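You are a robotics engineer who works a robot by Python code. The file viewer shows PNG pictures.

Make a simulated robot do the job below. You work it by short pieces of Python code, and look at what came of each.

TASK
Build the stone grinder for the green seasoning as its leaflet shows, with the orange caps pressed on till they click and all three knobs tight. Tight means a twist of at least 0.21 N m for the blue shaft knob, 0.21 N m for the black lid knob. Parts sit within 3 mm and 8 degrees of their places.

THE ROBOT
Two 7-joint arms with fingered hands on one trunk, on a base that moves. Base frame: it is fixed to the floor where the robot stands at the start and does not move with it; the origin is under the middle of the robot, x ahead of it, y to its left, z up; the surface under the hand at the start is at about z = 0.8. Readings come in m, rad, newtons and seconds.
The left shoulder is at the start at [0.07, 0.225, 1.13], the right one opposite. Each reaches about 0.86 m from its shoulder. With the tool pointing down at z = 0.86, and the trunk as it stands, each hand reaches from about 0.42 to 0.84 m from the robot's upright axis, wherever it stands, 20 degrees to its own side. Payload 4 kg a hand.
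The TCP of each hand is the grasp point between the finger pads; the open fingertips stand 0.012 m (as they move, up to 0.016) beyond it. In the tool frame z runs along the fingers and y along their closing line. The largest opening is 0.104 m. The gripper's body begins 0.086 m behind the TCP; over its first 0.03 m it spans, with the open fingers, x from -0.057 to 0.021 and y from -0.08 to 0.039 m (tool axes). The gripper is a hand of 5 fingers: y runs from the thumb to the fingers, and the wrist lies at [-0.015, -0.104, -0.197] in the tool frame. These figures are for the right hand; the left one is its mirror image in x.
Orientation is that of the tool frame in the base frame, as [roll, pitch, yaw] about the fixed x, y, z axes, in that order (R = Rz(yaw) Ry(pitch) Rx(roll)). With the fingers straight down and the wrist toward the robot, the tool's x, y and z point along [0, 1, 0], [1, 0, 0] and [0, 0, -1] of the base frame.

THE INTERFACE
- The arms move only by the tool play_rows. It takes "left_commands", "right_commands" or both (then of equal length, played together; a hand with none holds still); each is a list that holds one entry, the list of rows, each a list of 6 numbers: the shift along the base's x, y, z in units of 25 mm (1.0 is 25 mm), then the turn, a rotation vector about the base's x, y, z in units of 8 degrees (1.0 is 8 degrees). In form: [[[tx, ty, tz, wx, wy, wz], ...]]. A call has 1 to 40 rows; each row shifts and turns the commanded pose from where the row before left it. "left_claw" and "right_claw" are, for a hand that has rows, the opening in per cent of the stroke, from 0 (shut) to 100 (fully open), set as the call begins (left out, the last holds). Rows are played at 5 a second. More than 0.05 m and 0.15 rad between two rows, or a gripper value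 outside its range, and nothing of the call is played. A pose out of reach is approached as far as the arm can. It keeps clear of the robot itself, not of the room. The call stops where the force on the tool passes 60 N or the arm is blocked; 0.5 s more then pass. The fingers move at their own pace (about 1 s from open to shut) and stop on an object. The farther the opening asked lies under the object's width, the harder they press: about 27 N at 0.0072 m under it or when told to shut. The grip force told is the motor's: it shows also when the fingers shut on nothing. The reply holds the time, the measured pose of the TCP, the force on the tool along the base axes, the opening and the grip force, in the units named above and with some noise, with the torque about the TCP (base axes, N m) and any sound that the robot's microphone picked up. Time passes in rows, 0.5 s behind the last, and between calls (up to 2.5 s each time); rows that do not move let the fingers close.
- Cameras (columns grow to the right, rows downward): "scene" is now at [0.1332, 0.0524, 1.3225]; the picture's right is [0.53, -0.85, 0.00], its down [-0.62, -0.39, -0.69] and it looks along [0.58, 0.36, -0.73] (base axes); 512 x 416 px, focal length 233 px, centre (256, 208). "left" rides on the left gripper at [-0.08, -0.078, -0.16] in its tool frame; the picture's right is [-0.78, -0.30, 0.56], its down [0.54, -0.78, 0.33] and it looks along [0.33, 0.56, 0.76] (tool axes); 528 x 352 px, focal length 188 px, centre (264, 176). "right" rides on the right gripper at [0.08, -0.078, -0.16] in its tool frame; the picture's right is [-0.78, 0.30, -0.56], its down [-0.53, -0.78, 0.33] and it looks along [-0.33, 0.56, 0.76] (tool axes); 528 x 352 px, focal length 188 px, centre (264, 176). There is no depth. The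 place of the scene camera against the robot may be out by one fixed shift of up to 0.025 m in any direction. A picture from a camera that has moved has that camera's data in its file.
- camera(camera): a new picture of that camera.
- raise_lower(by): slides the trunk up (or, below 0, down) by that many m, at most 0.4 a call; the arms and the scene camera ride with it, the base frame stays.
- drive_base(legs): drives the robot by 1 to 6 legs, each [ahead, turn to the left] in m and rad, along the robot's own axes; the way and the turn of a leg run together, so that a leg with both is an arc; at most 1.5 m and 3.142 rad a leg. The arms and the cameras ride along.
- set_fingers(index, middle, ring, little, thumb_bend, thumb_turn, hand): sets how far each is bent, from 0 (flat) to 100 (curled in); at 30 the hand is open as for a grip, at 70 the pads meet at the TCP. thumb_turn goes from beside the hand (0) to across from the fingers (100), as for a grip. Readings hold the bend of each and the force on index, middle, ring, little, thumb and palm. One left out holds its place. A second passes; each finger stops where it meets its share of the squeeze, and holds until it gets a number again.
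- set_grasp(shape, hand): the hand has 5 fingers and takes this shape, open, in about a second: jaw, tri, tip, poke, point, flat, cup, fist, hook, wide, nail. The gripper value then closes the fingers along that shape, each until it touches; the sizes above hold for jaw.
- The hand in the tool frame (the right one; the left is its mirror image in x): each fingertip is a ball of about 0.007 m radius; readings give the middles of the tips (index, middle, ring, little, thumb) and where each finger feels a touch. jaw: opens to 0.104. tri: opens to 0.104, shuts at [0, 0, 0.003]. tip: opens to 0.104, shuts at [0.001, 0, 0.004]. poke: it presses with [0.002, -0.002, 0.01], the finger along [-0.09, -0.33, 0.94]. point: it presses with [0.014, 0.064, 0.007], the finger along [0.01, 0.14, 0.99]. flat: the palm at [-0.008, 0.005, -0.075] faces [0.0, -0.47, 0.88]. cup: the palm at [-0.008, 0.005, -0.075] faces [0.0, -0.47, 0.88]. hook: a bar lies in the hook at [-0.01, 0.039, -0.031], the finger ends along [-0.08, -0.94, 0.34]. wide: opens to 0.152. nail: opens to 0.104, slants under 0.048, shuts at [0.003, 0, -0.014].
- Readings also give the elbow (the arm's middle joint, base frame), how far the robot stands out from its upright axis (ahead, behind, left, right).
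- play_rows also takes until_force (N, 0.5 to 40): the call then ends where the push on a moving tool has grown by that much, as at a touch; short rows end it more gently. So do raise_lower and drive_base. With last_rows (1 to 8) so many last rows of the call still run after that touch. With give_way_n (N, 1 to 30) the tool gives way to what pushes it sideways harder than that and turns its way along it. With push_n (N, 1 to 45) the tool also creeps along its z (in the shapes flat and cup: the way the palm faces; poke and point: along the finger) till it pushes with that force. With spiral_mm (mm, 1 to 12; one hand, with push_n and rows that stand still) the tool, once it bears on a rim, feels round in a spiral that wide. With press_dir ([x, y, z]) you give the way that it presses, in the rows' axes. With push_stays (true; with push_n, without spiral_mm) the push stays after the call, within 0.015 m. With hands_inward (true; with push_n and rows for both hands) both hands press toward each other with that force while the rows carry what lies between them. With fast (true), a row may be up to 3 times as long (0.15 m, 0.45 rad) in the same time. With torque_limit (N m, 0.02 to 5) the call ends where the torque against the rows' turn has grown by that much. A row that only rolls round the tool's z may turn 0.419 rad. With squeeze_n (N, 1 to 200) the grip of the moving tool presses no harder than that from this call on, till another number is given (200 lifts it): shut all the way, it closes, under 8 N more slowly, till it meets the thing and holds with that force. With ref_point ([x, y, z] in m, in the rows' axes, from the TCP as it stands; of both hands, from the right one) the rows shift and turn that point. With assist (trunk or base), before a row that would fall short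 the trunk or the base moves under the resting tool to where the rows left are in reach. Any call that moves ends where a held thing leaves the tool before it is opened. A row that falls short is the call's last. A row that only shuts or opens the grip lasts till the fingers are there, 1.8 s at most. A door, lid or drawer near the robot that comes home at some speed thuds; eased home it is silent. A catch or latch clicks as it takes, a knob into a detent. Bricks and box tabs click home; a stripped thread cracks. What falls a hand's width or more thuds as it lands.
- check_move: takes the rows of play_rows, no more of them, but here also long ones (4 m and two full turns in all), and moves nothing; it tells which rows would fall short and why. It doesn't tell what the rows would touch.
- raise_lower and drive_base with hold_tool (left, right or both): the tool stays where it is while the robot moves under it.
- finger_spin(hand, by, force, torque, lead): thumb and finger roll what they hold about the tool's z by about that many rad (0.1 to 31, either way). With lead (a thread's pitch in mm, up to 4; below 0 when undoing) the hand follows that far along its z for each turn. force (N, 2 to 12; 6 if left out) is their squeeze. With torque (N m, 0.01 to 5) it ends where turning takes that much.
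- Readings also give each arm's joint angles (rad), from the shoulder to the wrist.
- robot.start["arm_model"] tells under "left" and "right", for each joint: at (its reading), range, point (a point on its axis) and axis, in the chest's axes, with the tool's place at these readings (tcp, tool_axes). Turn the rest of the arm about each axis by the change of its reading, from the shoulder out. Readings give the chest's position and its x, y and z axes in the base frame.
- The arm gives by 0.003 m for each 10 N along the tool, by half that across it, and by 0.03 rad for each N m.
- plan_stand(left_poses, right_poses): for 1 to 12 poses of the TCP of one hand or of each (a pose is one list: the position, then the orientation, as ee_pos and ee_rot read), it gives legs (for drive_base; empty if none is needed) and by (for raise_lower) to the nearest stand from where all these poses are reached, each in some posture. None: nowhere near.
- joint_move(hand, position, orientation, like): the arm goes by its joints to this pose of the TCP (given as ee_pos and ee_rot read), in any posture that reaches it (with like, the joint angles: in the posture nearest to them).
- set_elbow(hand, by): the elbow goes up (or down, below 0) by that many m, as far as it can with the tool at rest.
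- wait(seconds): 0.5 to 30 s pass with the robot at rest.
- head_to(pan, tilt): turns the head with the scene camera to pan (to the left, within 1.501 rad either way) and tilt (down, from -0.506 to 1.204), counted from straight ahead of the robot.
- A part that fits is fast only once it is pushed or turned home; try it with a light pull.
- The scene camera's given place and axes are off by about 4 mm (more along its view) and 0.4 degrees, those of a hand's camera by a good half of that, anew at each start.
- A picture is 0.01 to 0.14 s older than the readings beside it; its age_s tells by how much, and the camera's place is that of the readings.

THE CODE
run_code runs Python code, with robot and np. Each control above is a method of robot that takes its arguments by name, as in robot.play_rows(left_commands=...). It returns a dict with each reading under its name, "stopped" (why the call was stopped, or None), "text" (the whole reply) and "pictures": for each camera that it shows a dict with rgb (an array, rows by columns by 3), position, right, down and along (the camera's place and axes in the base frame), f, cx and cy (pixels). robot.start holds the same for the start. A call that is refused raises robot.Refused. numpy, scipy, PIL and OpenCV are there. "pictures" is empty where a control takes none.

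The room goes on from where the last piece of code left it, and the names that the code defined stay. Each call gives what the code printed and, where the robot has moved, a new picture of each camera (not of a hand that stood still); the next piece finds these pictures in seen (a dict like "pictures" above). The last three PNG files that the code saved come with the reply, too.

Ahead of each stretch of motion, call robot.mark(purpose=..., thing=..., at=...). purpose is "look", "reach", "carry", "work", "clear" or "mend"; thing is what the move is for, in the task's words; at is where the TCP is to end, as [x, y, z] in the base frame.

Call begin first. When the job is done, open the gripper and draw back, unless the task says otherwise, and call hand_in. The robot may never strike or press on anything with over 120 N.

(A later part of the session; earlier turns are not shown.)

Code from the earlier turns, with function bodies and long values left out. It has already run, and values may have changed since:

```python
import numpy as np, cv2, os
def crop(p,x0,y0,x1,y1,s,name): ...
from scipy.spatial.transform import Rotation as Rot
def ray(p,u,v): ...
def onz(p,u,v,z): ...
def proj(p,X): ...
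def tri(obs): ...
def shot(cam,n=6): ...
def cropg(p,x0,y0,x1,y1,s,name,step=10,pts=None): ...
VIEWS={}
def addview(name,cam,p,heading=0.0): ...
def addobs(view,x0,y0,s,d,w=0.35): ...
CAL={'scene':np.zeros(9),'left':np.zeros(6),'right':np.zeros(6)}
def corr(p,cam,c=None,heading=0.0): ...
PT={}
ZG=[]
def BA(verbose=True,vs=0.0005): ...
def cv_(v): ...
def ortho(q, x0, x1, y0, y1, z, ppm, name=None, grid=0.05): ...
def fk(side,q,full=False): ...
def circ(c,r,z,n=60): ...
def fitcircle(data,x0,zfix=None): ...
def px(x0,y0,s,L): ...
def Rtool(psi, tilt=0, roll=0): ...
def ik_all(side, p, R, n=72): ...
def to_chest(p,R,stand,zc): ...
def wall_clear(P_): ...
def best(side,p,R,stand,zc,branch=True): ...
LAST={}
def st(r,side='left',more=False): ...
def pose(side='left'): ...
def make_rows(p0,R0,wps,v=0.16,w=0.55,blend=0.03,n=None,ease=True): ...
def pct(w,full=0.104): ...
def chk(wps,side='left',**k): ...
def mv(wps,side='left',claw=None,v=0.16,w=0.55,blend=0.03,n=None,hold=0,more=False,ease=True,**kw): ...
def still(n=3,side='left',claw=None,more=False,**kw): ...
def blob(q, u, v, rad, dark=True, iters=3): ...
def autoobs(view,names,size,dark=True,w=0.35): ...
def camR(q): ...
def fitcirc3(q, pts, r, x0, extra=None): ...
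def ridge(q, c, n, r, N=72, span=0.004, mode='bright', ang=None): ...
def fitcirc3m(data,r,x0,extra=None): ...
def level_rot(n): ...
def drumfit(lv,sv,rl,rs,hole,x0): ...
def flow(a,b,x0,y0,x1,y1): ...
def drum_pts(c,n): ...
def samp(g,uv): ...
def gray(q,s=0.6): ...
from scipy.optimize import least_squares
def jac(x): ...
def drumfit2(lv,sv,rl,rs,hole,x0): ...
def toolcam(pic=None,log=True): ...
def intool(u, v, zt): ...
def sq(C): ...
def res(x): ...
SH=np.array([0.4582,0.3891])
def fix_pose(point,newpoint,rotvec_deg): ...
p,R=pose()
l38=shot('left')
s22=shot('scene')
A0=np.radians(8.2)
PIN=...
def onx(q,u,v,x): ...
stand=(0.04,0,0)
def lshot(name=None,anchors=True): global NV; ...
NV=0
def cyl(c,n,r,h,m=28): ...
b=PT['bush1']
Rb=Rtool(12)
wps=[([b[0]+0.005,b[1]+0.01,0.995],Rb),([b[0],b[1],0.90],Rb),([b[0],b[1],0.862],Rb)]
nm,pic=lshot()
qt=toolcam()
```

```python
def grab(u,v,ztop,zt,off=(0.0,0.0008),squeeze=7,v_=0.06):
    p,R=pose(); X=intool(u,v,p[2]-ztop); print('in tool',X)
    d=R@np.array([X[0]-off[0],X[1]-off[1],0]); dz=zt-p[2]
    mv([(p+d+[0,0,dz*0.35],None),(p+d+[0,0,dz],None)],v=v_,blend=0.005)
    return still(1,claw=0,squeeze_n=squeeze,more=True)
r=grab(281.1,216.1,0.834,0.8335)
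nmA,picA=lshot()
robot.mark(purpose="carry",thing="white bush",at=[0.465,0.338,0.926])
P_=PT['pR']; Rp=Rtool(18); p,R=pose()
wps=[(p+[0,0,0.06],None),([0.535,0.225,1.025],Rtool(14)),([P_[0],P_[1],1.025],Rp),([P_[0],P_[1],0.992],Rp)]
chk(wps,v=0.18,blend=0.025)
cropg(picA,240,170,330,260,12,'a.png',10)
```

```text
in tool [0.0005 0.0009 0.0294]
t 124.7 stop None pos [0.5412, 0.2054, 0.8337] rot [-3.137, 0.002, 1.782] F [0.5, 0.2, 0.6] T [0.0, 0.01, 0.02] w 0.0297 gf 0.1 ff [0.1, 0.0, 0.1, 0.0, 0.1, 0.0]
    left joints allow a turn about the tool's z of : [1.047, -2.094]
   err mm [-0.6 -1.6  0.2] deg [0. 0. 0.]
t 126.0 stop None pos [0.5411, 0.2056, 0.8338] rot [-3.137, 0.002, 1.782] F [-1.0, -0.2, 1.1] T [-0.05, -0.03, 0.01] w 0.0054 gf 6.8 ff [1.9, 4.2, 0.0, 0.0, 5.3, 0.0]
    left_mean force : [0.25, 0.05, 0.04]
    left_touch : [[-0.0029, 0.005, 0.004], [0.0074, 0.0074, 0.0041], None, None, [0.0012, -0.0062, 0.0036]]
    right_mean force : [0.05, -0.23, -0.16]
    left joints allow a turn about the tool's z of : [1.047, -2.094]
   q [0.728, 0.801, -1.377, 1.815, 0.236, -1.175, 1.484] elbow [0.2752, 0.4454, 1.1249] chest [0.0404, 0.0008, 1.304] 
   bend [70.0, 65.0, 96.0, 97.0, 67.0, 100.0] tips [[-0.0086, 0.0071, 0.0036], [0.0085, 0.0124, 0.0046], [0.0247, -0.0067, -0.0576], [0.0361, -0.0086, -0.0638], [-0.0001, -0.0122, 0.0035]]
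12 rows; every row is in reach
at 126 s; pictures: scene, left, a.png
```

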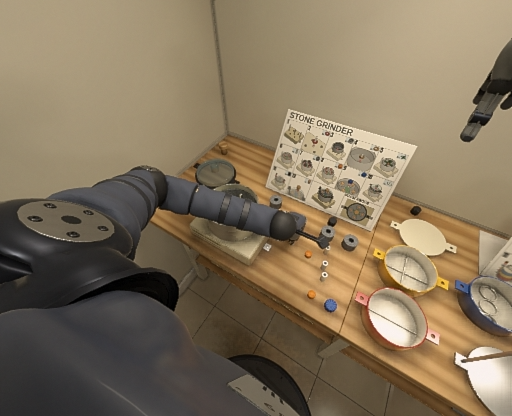

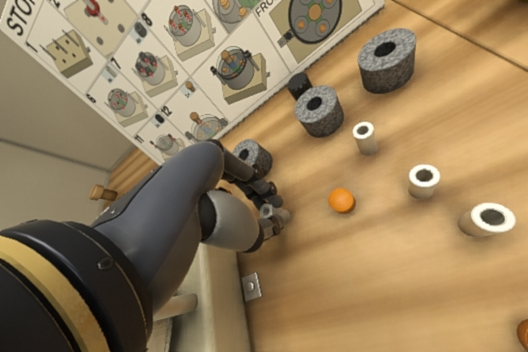

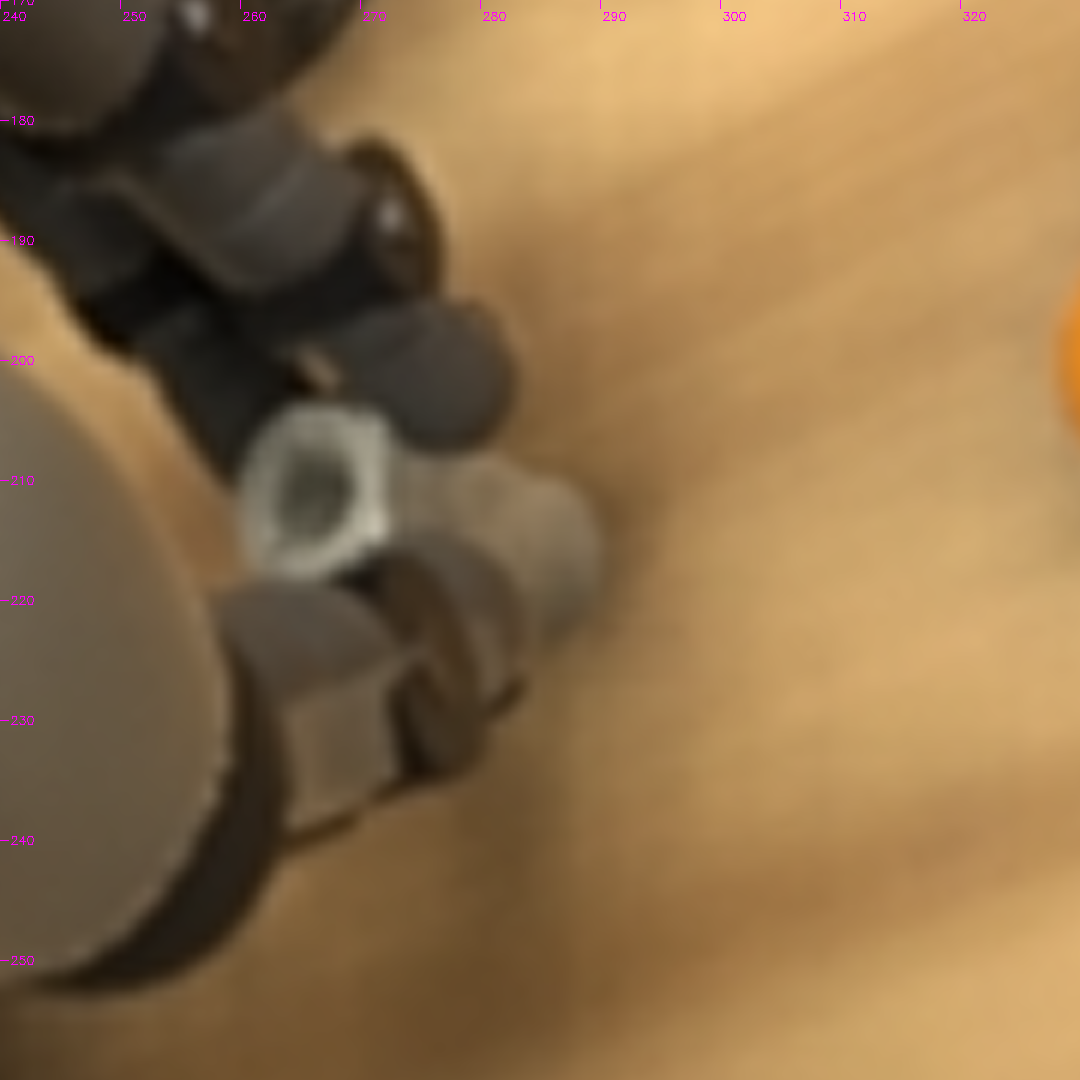

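```python
p,R=pose(); Hb=intool(266.4,210.9,-0.0002); print(Hb)
pt=P_-Rp@np.array([Hb[0],Hb[1],0])
wps=[(p+[0,0,0.06],None),([0.535,0.225,1.025],Rtool(14)),([pt[0],pt[1],1.025],Rp),([pt[0],pt[1],0.991],Rp)]
r=mv(wps,v=0.18,blend=0.025,more=True)
nm,pic=lshot(); q=cv_(nm); p,R=pose()
cropg(pic,250,185,320,245,16,'a.png',10,pts=np.vstack([proj(toolcam(),cyl(np.array([Hb[0],Hb[1],-0.0002]),[0,0,1],0.008,0.034)),proj(q,circ(P_,0.003,P_[2],12))]))
cropg(pic,200,120,420,340,5,'b.png',20,pts=proj(q,np.array([PT[k] for k in('pF','pR','pN','pL','shaft','postR')])))
```

```text
[ 0.0005  0.0012 -0.0002]
t 128.9 stop None pos [0.4639, 0.3394, 0.9901] rot [3.137, -0.005, 1.882] F [-0.6, 0.4, -0.2] T [0.0, -0.01, 0.01] w 0.0057 gf 6.9 ff [1.5, 6.4, 0.1, 0.0, 7.0, 0.0]
    left_touch : [[-0.0027, 0.0039, 0.0027], [0.007, 0.008, 0.0038], None, None, [0.0015, -0.0065, 0.003]]
    left joints allow a turn about the tool's z of : [4.189, -1.571]
   q [0.81, 1.426, -1.227, 2.327, 0.545, -1.192, 1.436] elbow [0.1633, 0.549, 1.2627] chest [0.0403, 0.0009, 1.3043] 
   bend [70.0, 66.0, 100.0, 100.0, 68.0, 100.0] tips [[-0.0095, 0.0059, 0.0037], [0.0089, 0.0123, 0.004], [0.0248, -0.0036, -0.0646], [0.0367, -0.006, -0.072], [0.0006, -0.0106, 0.0028]]
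   err mm [-0.1  1.9 -0.9] deg [ 0.35 -0.16 -0.17]
at 129 s; pictures: scene, left, a.png, b.png
```

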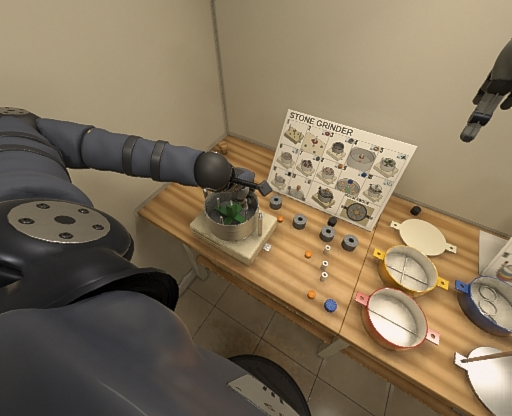

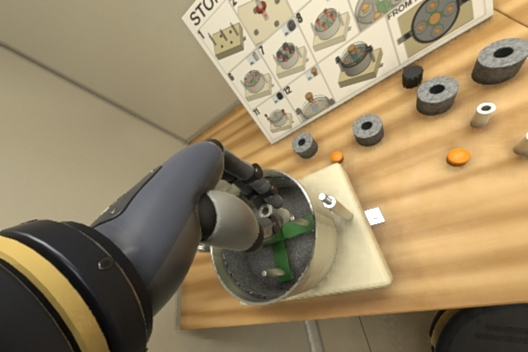

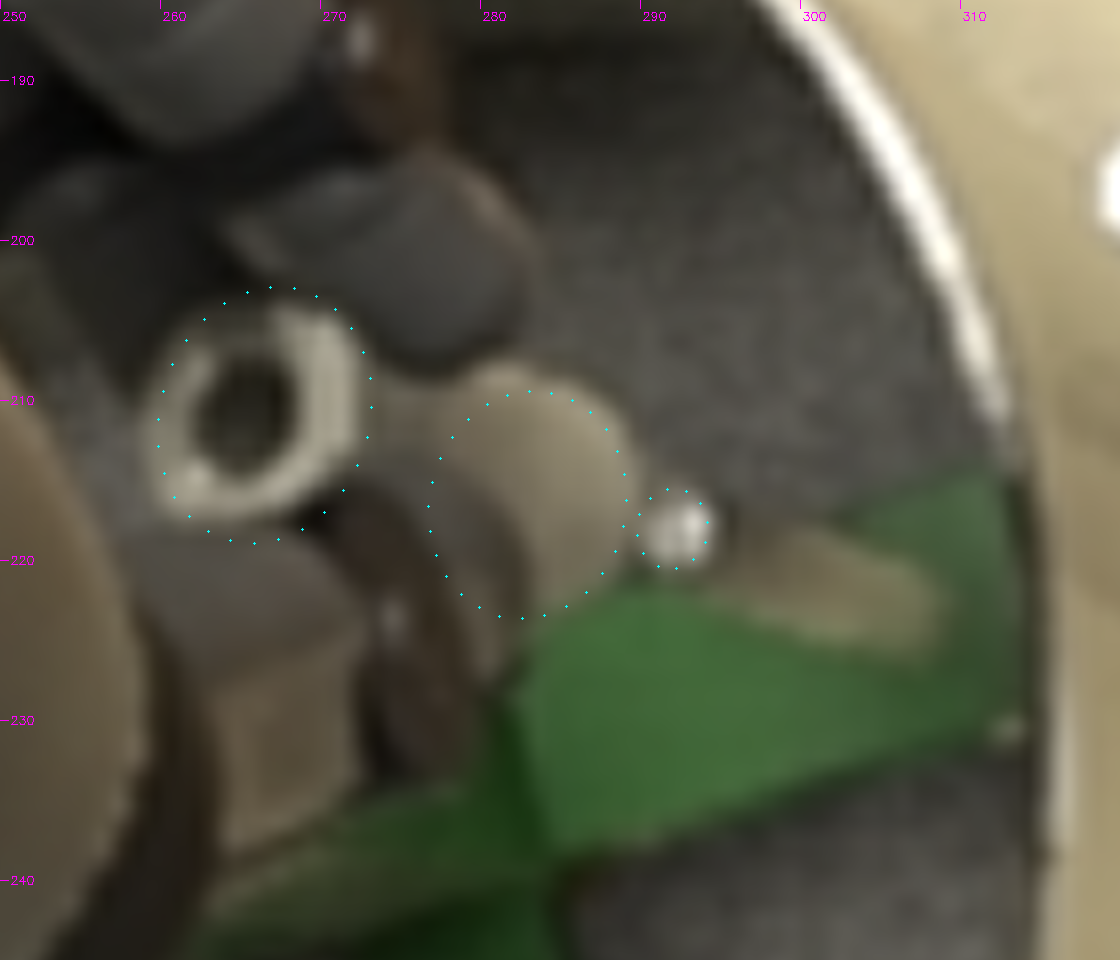

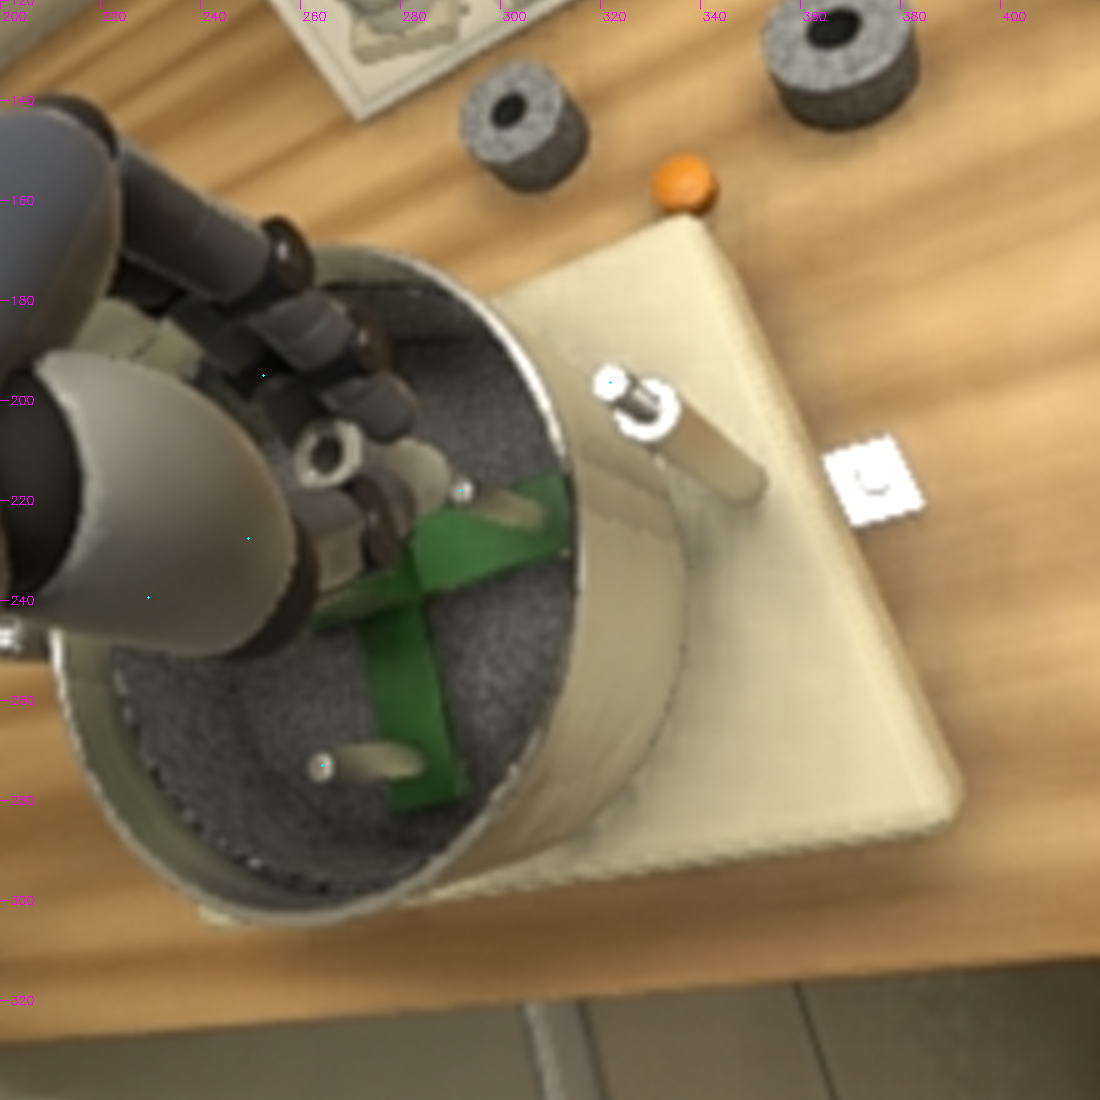

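```python
def fit_arc(pts,r,zt,x0):
    # centre (x,y) in the tool frame of a circle of radius r on the plane z_tool=zt
    qt=toolcam(); Pp=np.array([onz(qt,u,v,zt)[:2] for u,v in pts])
    s=least_squares(lambda x:(np.linalg.norm(Pp-x,axis=1)-r)*1000,x0); return np.array([*s.x,zt]),np.round(s.fun,2)
def tool2world(nm):
    # transform from the tool frame to the base frame, by way of the camera's pose in that view
    q=cv_(nm); qt=toolcam(); Rw=camR(q)@camR(qt).T; return q['position']-Rw@qt['position'],Rw
def offset(nm,top,bot,target_px,ztarget):
    p,R=tool2world(nm); T=onz(cv_(nm),*target_px,ztarget); B=p+R@bot; n=R@(top-bot); n/=np.linalg.norm(n)
    print('tool at',p,'reading',LAST['left_ee_pos'],'\ntarget',T,'bottom',B,'offset mm',np.round((T-B)*1000,1),'lean deg',np.round(np.degrees(n[:2]),1))
    return T,B,n
top=intool(265.3,210.8,-0.0004)
bot,f=fit_arc(px(250,185,16,[(520,369),(570,385),(612,425),(634,475),(636,520),(618,578),(575,612)]),0.008,0.0336,[0,0]); print(top,bot,f)
T,B,n=offset(nm,top,bot,(292.3,218.0),0.936)
```

```text
[ 0.0016  0.0018 -0.0004] [-0.0006  0.0012  0.0336] [ 1.34  0.17 -0.46 -0.3   0.05  0.73  0.69]
tool at [0.4626 0.3388 0.9904] reading [0.4639, 0.3394, 0.9901] 
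target [0.465 0.338 0.936] bottom [0.464  0.3388 0.9568] offset mm [  1.   -0.7 -20.8] lean deg [-0.2  3.6]
at 129 s; pictures: none, as the robot has not moved
```

```python
def insert(nm,T,B,n,depth,frac=0.85,uf=2.5,gap=0.004,v=0.025):
    pc,Rc=tool2world(nm); p,R=pose()
    rv=Rot.from_matrix(level_rot(n)).as_rotvec()*frac; D=Rot.from_rotvec(rv).as_matrix()
    d=(np.array([T[0],T[1],T[2]+gap])+D@(pc-B))-pc
    return mv([(p+d,D@R),(p+d+[0,0,-gap-depth],D@R)],v=v,w=0.15,ease=False,blend=0.001,until_force=uf,more=True)
r=insert(nm,T,B,n,0.043)
nm,pic=lshot()
cropg(pic,230,165,330,255,11,'a.png',10)
```

```text
t 131.9 stop None pos [0.4652, 0.3368, 0.9273] rot [3.129, -0.054, 1.889] F [-0.4, 0.3, -0.3] T [0.0, -0.02, 0.0] w 0.0056 gf 6.4 ff [0.9, 6.6, 0.1, 0.0, 6.9, 0.1]
    left_touch : [[-0.0034, 0.004, 0.0043], [0.0073, 0.0075, 0.0036], None, None, [0.0021, -0.0063, 0.0027]]
    left joints allow a turn about the tool's z of : [0.873, -1.571]
   q [0.7, 1.302, -1.293, 2.22, 0.339, -1.201, 1.511] elbow [0.1836, 0.5375, 1.2252] chest [0.0404, 0.0009, 1.3043] 
   bend [70.0, 66.0, 100.0, 100.0, 68.0, 100.0] tips [[-0.0083, 0.0064, 0.0045], [0.0089, 0.0123, 0.004], [0.0248, -0.0036, -0.0646], [0.0367, -0.006, -0.072], [0.0006, -0.0106, 0.0028]]
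   err mm [ 0.2 -0.1  1.1] deg [-0.22  0.23  0.39]
at 132 s; pictures: scene, left, a.png
```

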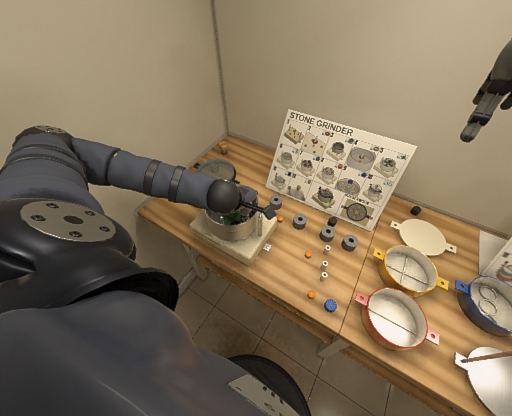

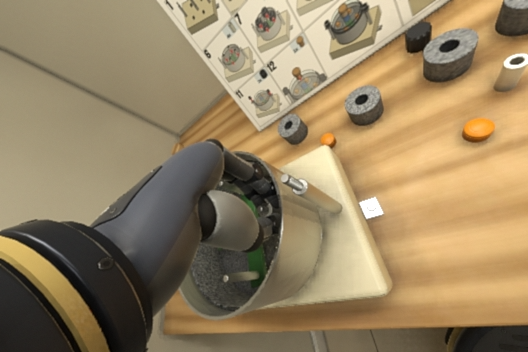

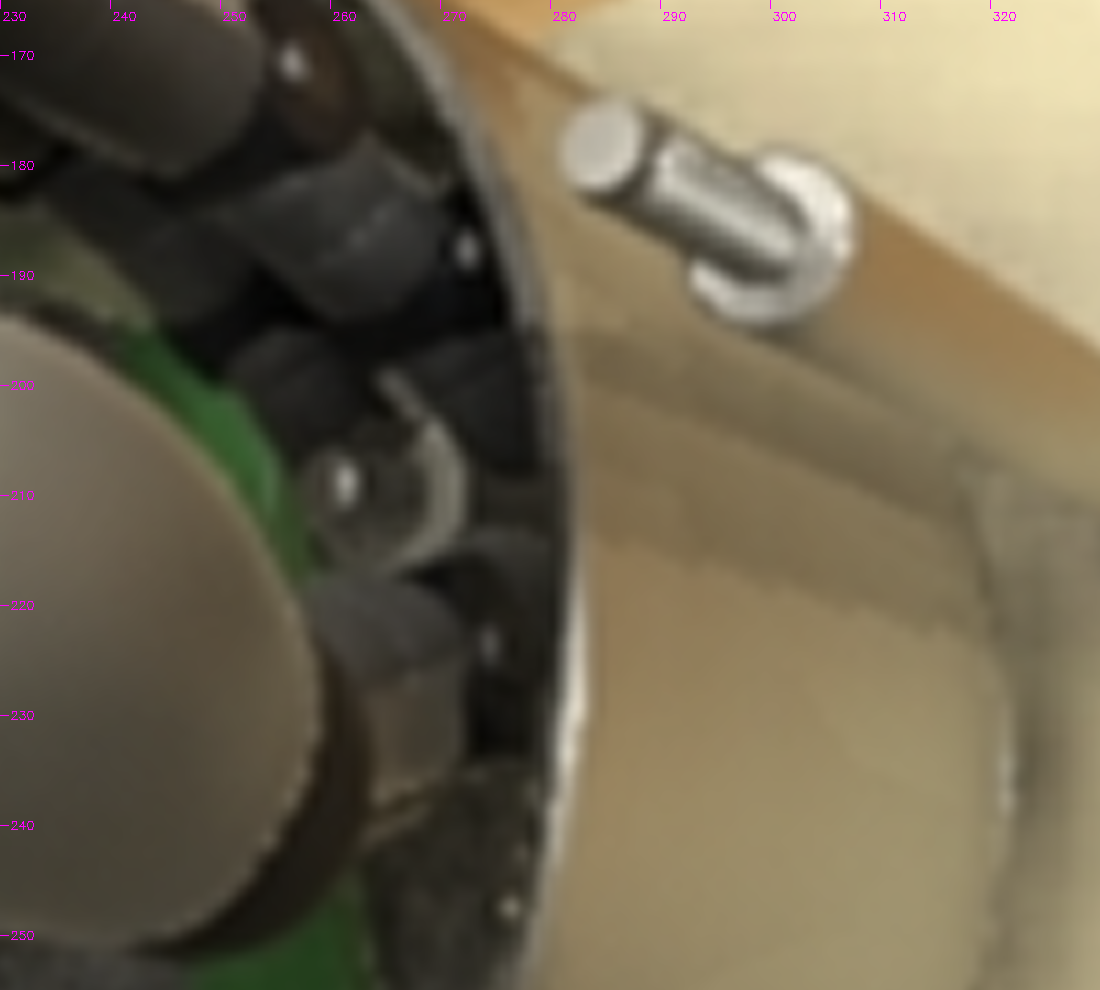

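```python
def goto_next(name,target,Rt,zhover,claw,rel_claw,zlift=0.995,via=None,v=0.18,purpose="reach"):
    p,R=pose()
    robot.mark(purpose="clear",thing=CUR[0],at=[float(p[0]),float(p[1]),zlift])
    still(1,claw=rel_claw)
    robot.mark(purpose=purpose,thing=name,at=[float(target[0]),float(target[1]),float(target[2])]); CUR[0]=name
    p,R=pose()
    mv([(np.array([p[0],p[1],0.965]),None)],v=0.1,ease=False)
    p,R=pose()
    wps=[([p[0]+0.005,p[1]-0.005,zlift],None)]+(via or [])+[([target[0],target[1],zhover+0.045],Rt),([target[0],target[1],zhover],Rt)]
    chk(wps,v=v)
    return mv(wps,claw=claw,v=v,more=True)
CUR=['white bush']
b=PT['bush2']; Rb=Rtool(-20)
p,R=pose()
robot.mark(purpose="clear",thing="white bush",at=[float(p[0]),float(p[1]),0.995])
still(1,claw=pct(0.026))
robot.mark(purpose="reach",thing="white bush",at=[float(b[0]),float(b[1]),0.833])
wps=[([p[0],p[1],0.998],Rtool(16)),([0.54,0.21,0.998],Rtool(-5)),([b[0],b[1],0.905],Rb),([b[0],b[1],0.862],Rb)]
chk(wps,v=0.18,blend=0.025)
r=mv(wps,claw=pct(0.031),v=0.18,blend=0.025,more=True)
nm,pic=lshot()
cropg(pic,240,170,330,260,12,'a.png',10,pts=proj(cv_(nm),cyl(b-[0,0,0.034],[0,0,1],0.008,0.034)))
s_=shot('scene'); cropg(s_,195,175,275,245,14,'b.png',10)
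print(blob(pic,*proj(cv_(nm),b),5.5))
```

```text
t 133.4 stop None pos [0.4662, 0.3374, 0.9272] rot [3.129, -0.054, 1.889] F [2.6, 2.4, 0.8] T [-0.06, 0.06, 0.0] w 0.0253 gf 0.0 ff [0.3, 0.0, 0.0, 0.0, 3.4, 0.1]
    left_mean force : [0.68, 1.06, 0.5]
    left_touch : [None, None, None, None, [-0.0056, -0.0379, -0.0215]]
    right_mean force : [-0.28, -0.07, -0.07]
    left joints allow a turn about the tool's z of : [0.873, -1.571]
14 rows; every row is in reach
t 136.7 stop None pos [0.5798, 0.1001, 0.8616] rot [-3.141, 0.0, 1.218] F [-0.5, -0.1, -0.6] T [0.03, -0.04, -0.01] w 0.0314 gf 0.0 ff [0.0, 0.1, 0.0, 0.0, 0.0, 0.1]
    left joints allow a turn about the tool's z of : [3.142, -2.793]
   q [0.871, 0.635, -1.401, 1.686, 0.478, -0.929, 0.92] elbow [0.3241, 0.404, 1.132] chest [0.0404, 0.0006, 1.3039] 
   bend [58.0, 58.0, 95.0, 96.0, 58.0, 100.0] tips [[-0.0089, 0.0225, 0.0036], [0.0088, 0.022, 0.0044], [0.0252, -0.0068, -0.0559], [0.0357, -0.0086, -0.0624], [-0.0001, -0.0239, 0.0031]]
   err mm [-2.3 -1.3 -0.4] deg [ 0.01  0.03 -0.21]
(np.float64(279.2188072555606), np.float64(216.18102904148012))
at 137 s; pictures: scene, left, a.png, b.png
```

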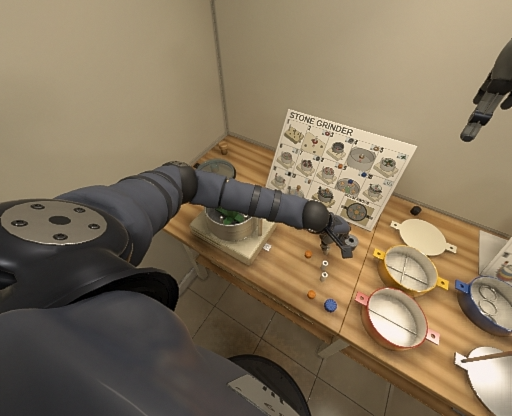

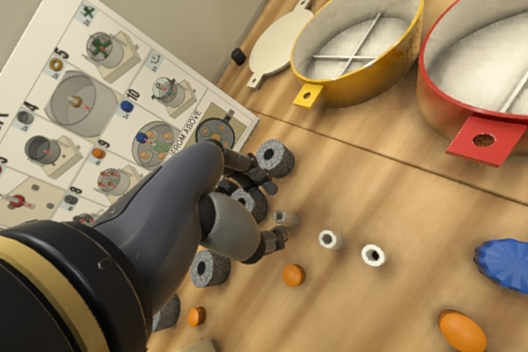

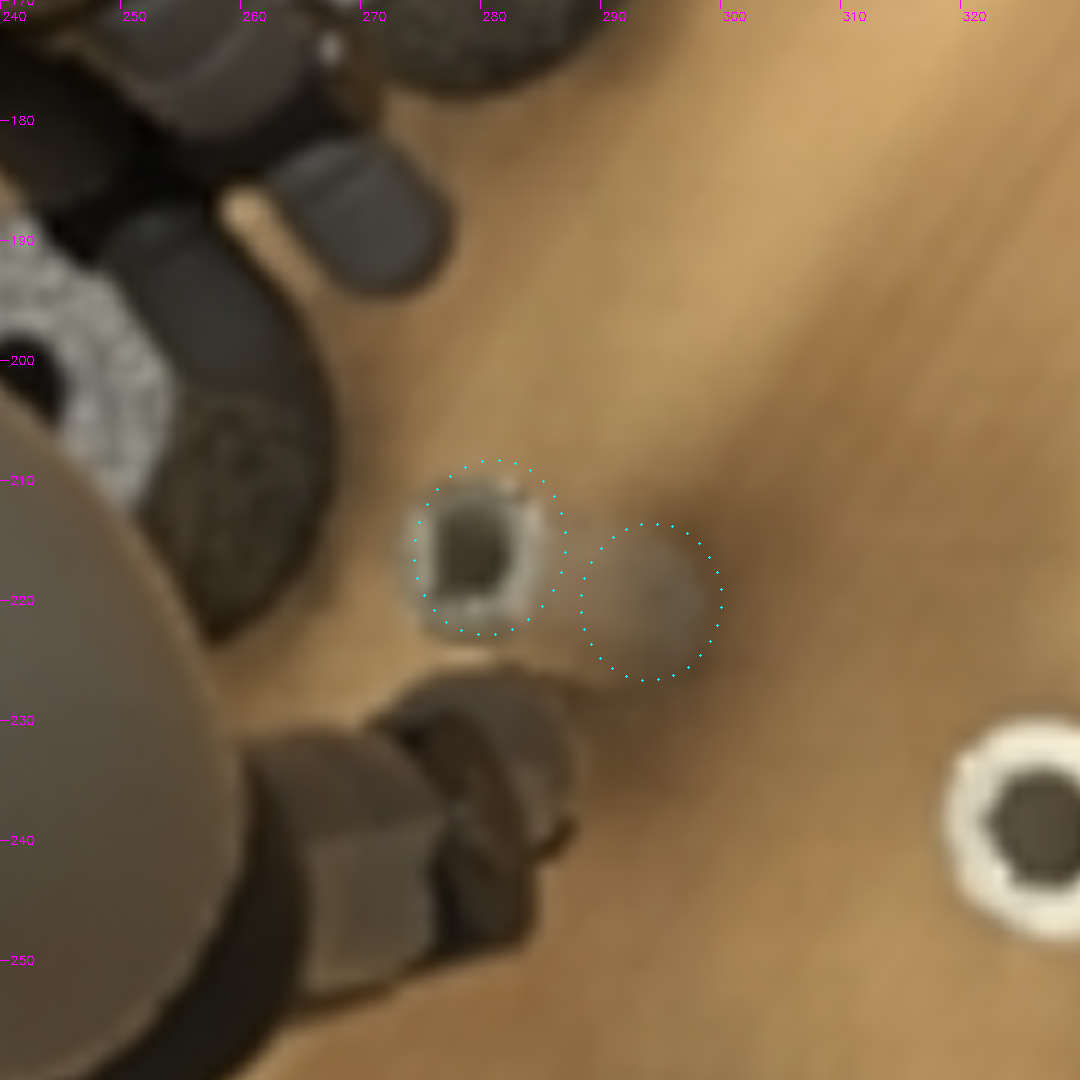

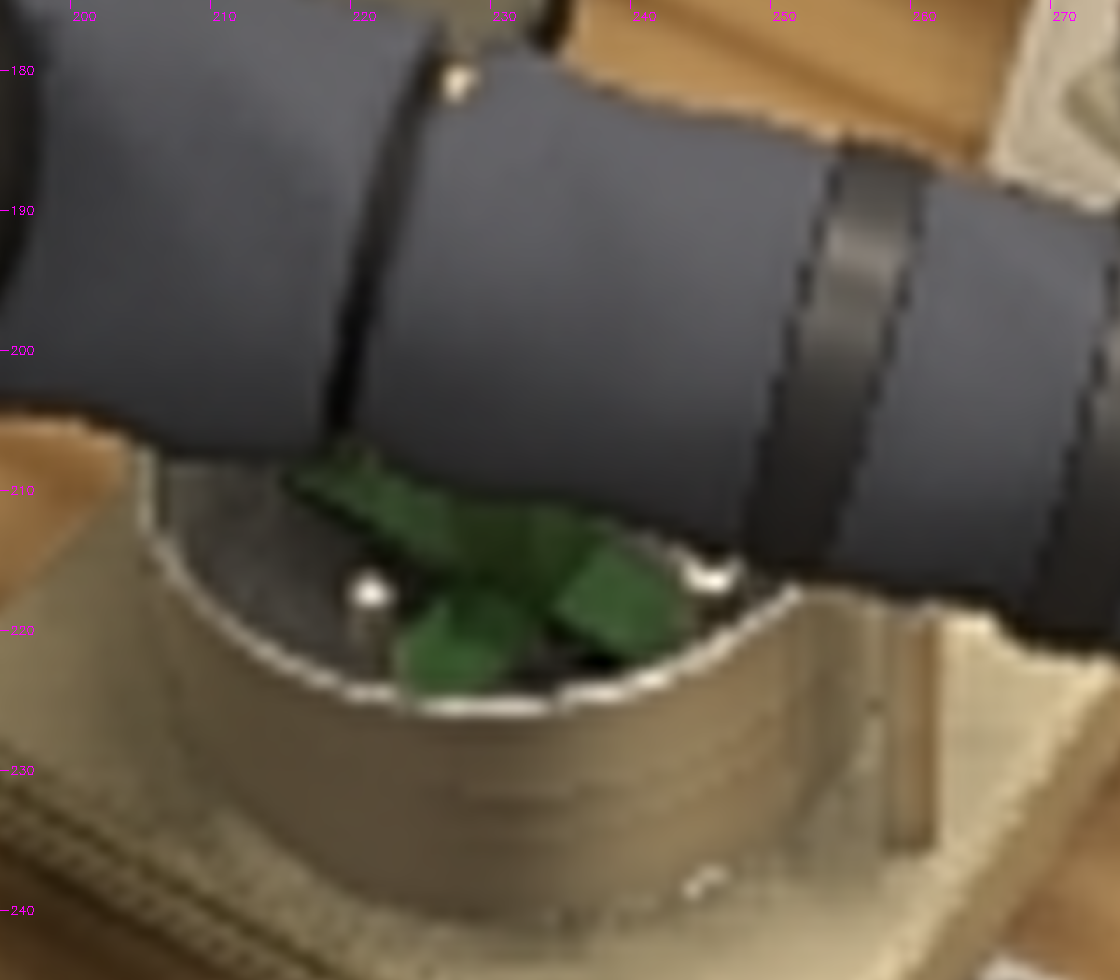

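```python
def carry_to(P_,Rp,Hb,zh,via,ztr=1.025,v=0.18,w=0.6,lift=0.06):
    p,R=pose(); pt=P_-Rp@np.array([Hb[0],Hb[1],0])
    wps=[(p+[0,0,lift],None)]+via+[([pt[0],pt[1],ztr],Rp),([pt[0],pt[1],zh],Rp)]
    chk(wps,v=v,w=w,blend=0.025)
    return mv(wps,v=v,w=w,blend=0.025,more=True)
def show_held(nm,pic,top,h,r,P_,rp=0.003,box=(250,185,320,245,16),name='a.png'):
    q=cv_(nm); cropg(pic,*box,name,10,pts=np.vstack([proj(toolcam(),cyl(np.array(top),[0,0,1],r,h)),proj(q,circ(P_,rp,P_[2],12))]))
r=grab(279.2,216.2,0.834,0.8335,off=(0.0,0.001))
P_=PT['pL']; robot.mark(purpose="carry",thing="white bush",at=[float(P_[0]),float(P_[1]),0.928])
Hb=np.array([0.001,0.0015,-0.0004])
r=carry_to(P_,Rtool(3),Hb,0.992,[([0.545,0.20,1.025],Rtool(-12))])
nm,pic=lshot(); show_held(nm,pic,Hb,0.034,0.008,P_)
cropg(pic,220,130,420,330,5,'b.png',20,pts=proj(cv_(nm),np.array([PT[k] for k in('pF','pR','pN','pL','shaft','postR')])))
```

```text
in tool [0.0019 0.0012 0.0276]
t 138.0 stop None pos [0.5816, 0.1021, 0.834] rot [3.14, 0.0, 1.218] F [0.0, -0.9, 0.0] T [0.03, -0.03, -0.01] w 0.0314 gf 0.0 ff [0.0, 0.1, 0.0, 0.0, 0.0, 0.0]
    left joints allow a turn about the tool's z of : [0.524, -2.793]
   err mm [1.  0.3 0.5] deg [-0.04 -0.12 -0.  ]
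t 139.3 stop None pos [0.5816, 0.1022, 0.834] rot [3.14, 0.0, 1.218] F [0.0, 0.3, 1.1] T [0.02, -0.01, -0.03] w 0.0071 gf 5.4 ff [0.7, 0.2, 0.0, 0.0, 0.6, 0.0]
    left_mean force : [-0.04, 0.24, 0.11]
    left_touch : [[-0.0043, 0.0034, 0.0051], None, None, None, [0.0011, -0.0101, 0.0031]]
    right_mean force : [-0.23, -0.1, 0.17]
    left joints allow a turn about the tool's z of : [0.524, -2.793]
   q [0.829, 0.613, -1.405, 1.613, 0.438, -0.869, 0.918] elbow [0.3194, 0.3965, 1.1144] chest [0.0404, 0.0007, 1.3039] 
   bend [68.0, 68.0, 95.0, 96.0, 64.0, 100.0] tips [[-0.0107, 0.0069, 0.005], [0.0091, 0.0094, 0.0039], [0.0252, -0.0068, -0.0559], [0.0357, -0.0086, -0.0624], [0.0004, -0.0168, 0.0024]]
17 rows; every row is in reach
t 143.2 stop None pos [0.4478, 0.4395, 0.99] rot [3.141, 0.0, 1.624] F [-0.1, 0.9, 0.3] T [0.0, -0.02, 0.01] w 0.0057 gf 5.0 ff [0.6, 4.1, 0.1, 0.0, 4.3, 0.0]
    left_touch : [[-0.0025, 0.0023, 0.0039], [0.0077, 0.0051, 0.0042], None, None, [0.0035, -0.0083, 0.0029]]
    left joints allow a turn about the tool's z of : [0.175, -2.269]
   q [0.878, 1.733, -1.367, 2.14, 0.84, -0.604, 0.892] elbow [0.0855, 0.5541, 1.3306] chest [0.0419, 0.001, 1.3036] 
   bend [71.0, 68.0, 100.0, 100.0, 66.0, 100.0] tips [[-0.0088, 0.0048, 0.0036], [0.0091, 0.0094, 0.0039], [0.0255, -0.0052, -0.0641], [0.0376, -0.0061, -0.0684], [-0.0011, -0.0141, 0.0031]]
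   err mm [-1.2 -0.5 -2. ] deg [ 0.   -0.03  0.05]
at 143 s; pictures: scene, left, a.png, b.png
```

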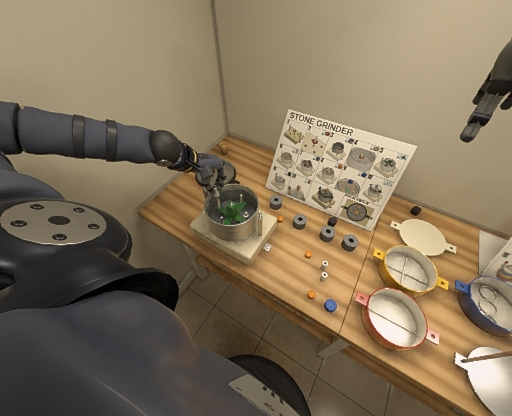

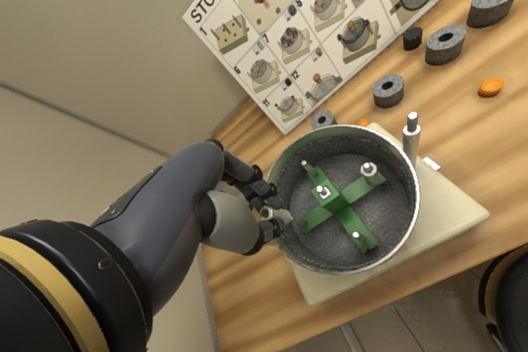

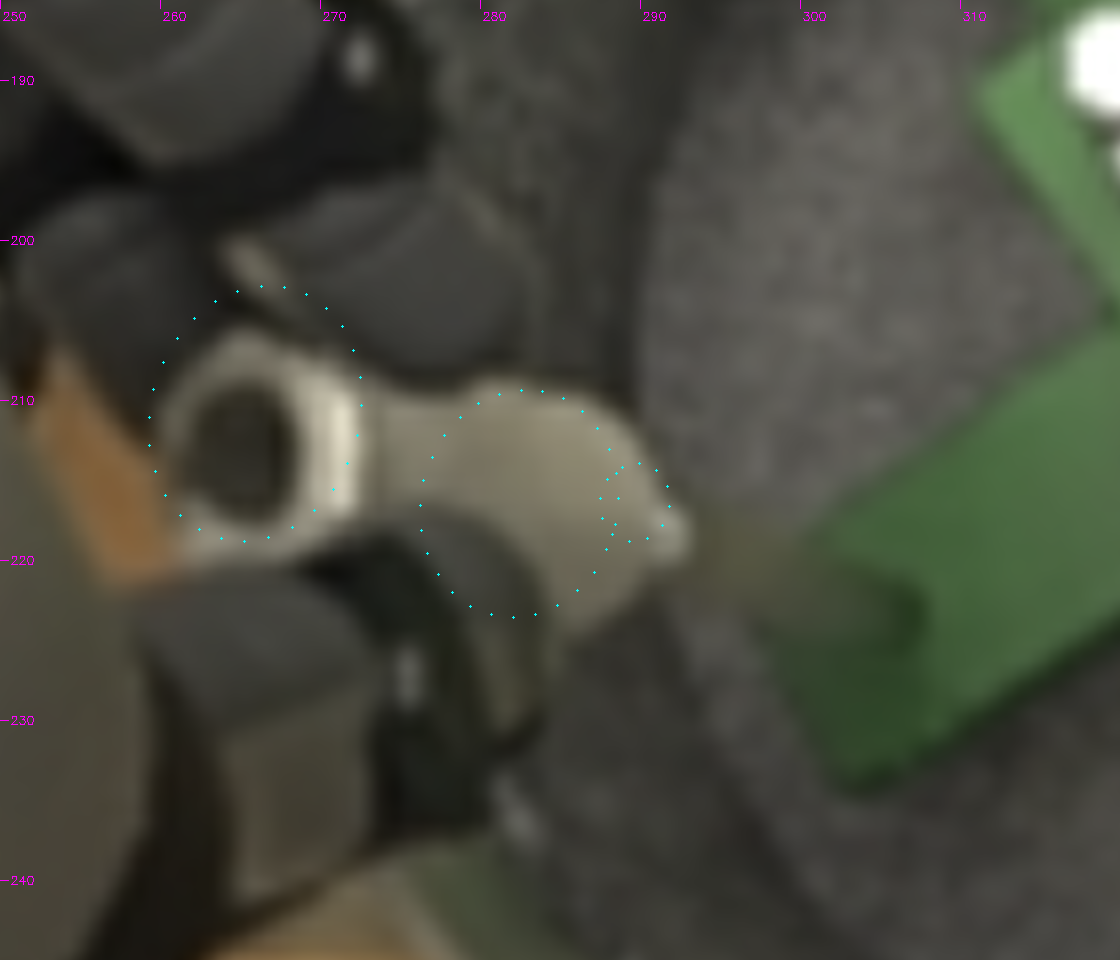

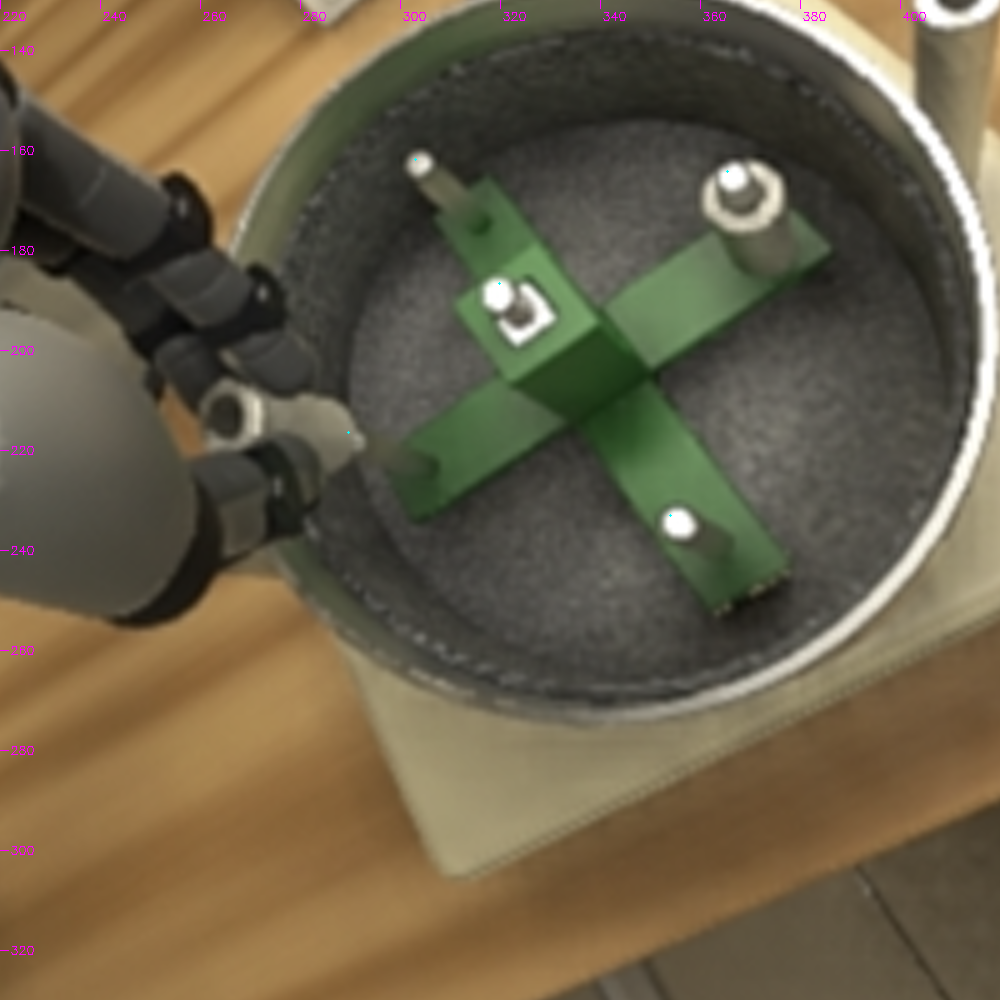

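```python
def pins_from(nm,known,z=0.936):
    q=cv_(nm); ang=dict(F=0,L=np.pi/2,N=np.pi,R=-np.pi/2); W={k:onz(q,*uv,z)[:2] for k,uv in known.items()}
    f=lambda x,k:x[:2]+0.0519*np.array([np.cos(x[2]+ang[k]),np.sin(x[2]+ang[k])])
    s=least_squares(lambda x:np.concatenate([(f(x,k)-W[k])*1000 for k in W]),[0.4575,0.39,0.14])
    print('centre',s.x[:2],'yaw',np.degrees(s.x[2]).round(2),'res',np.round(s.fun,1))
    return {k:np.array([*f(s.x,k),z]) for k in ang}
Pn=pins_from(nm,dict(F=blob(pic,304,162.7,4,False),R=blob(pic,366.6,165.3,4,False),N=blob(pic,355.8,234.5,5,False)))
print(proj(cv_(nm),Pn['L']), 'foot',proj(cv_(nm),Pn['L']-[0,0,0.045]))
top=intool(265.2,213.3,-0.0003)
bot,f=fit_arc(px(250,185,16,[(520,380),(575,392),(620,425),(648,475),(645,575),(612,615)]),0.008,0.0337,[0,0]); print(top,bot,f)
T,B,n=offset(nm,top,bot,proj(cv_(nm),Pn['L']),0.936)
cropg(pic,250,185,320,245,16,'a.png',10,pts=np.vstack([proj(toolcam(),cyl(top,bot-top,0.008,0.034)),proj(cv_(nm),cyl(Pn['L'],[0,0,-1],0.003,0.045,12))]))
```

```text
centre [0.4554 0.3893] yaw 8.46 res [ 0.2  0.2 -0.1 -0.2 -0.1 -0. ]
[290.7588 218.3046] foot [305.1777 223.2949]
[ 0.0026 -0.0005 -0.0003] [-0.0014 -0.      0.0337] [ 1.6   0.16 -0.47 -0.37  0.77  0.96]
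tool at [0.4454 0.4401 0.9905] reading [0.4478, 0.4395, 0.99] 
target [0.4477 0.4406 0.936 ] bottom [0.4454 0.4387 0.9568] offset mm [  2.3   1.9 -20.8] lean deg [-1.   6.7]
at 143 s; pictures: a.png
```

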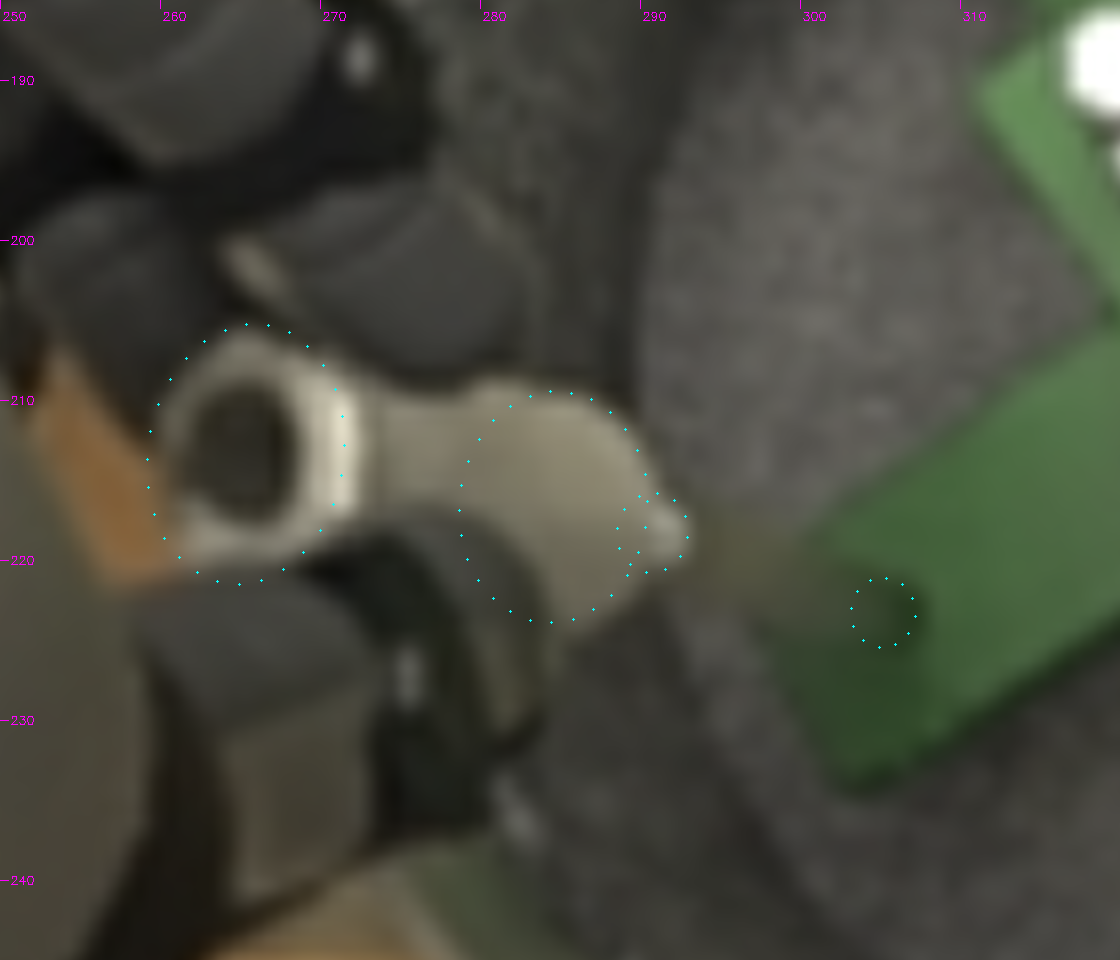

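```python
r=insert(nm,T,B,n,0.041)
nm,pic=lshot()
cropg(pic,230,165,330,255,11,'a.png',10)
```

```text
t 146.3 stop None pos [0.4515, 0.439, 0.9295] rot [-3.134, -0.104, 1.625] F [0.1, -0.4, -0.3] T [0.0, 0.02, 0.01] w 0.0062 gf 5.1 ff [0.5, 4.9, 0.0, 0.0, 5.1, 0.1]
    left_touch : [[-0.0023, 0.0035, 0.0038], [0.0066, 0.0056, 0.004], None, None, [0.0024, -0.0086, 0.0035]]
    left joints allow a turn about the tool's z of : [0.175, -2.269]
   q [0.808, 1.588, -1.445, 2.079, 0.49, -0.672, 1.122] elbow [0.1231, 0.5566, 1.2955] chest [0.0421, 0.0011, 1.3035] 
   bend [71.0, 68.0, 100.0, 100.0, 66.0, 100.0] tips [[-0.0088, 0.0048, 0.0036], [0.0091, 0.0094, 0.0039], [0.0255, -0.0052, -0.0641], [0.0358, -0.0066, -0.0691], [0.001, -0.0139, 0.0027]]
   err mm [0.9 0.9 1.4] deg [ 0.19 -0.05  0.08]
at 146 s; pictures: scene, left, a.png
```

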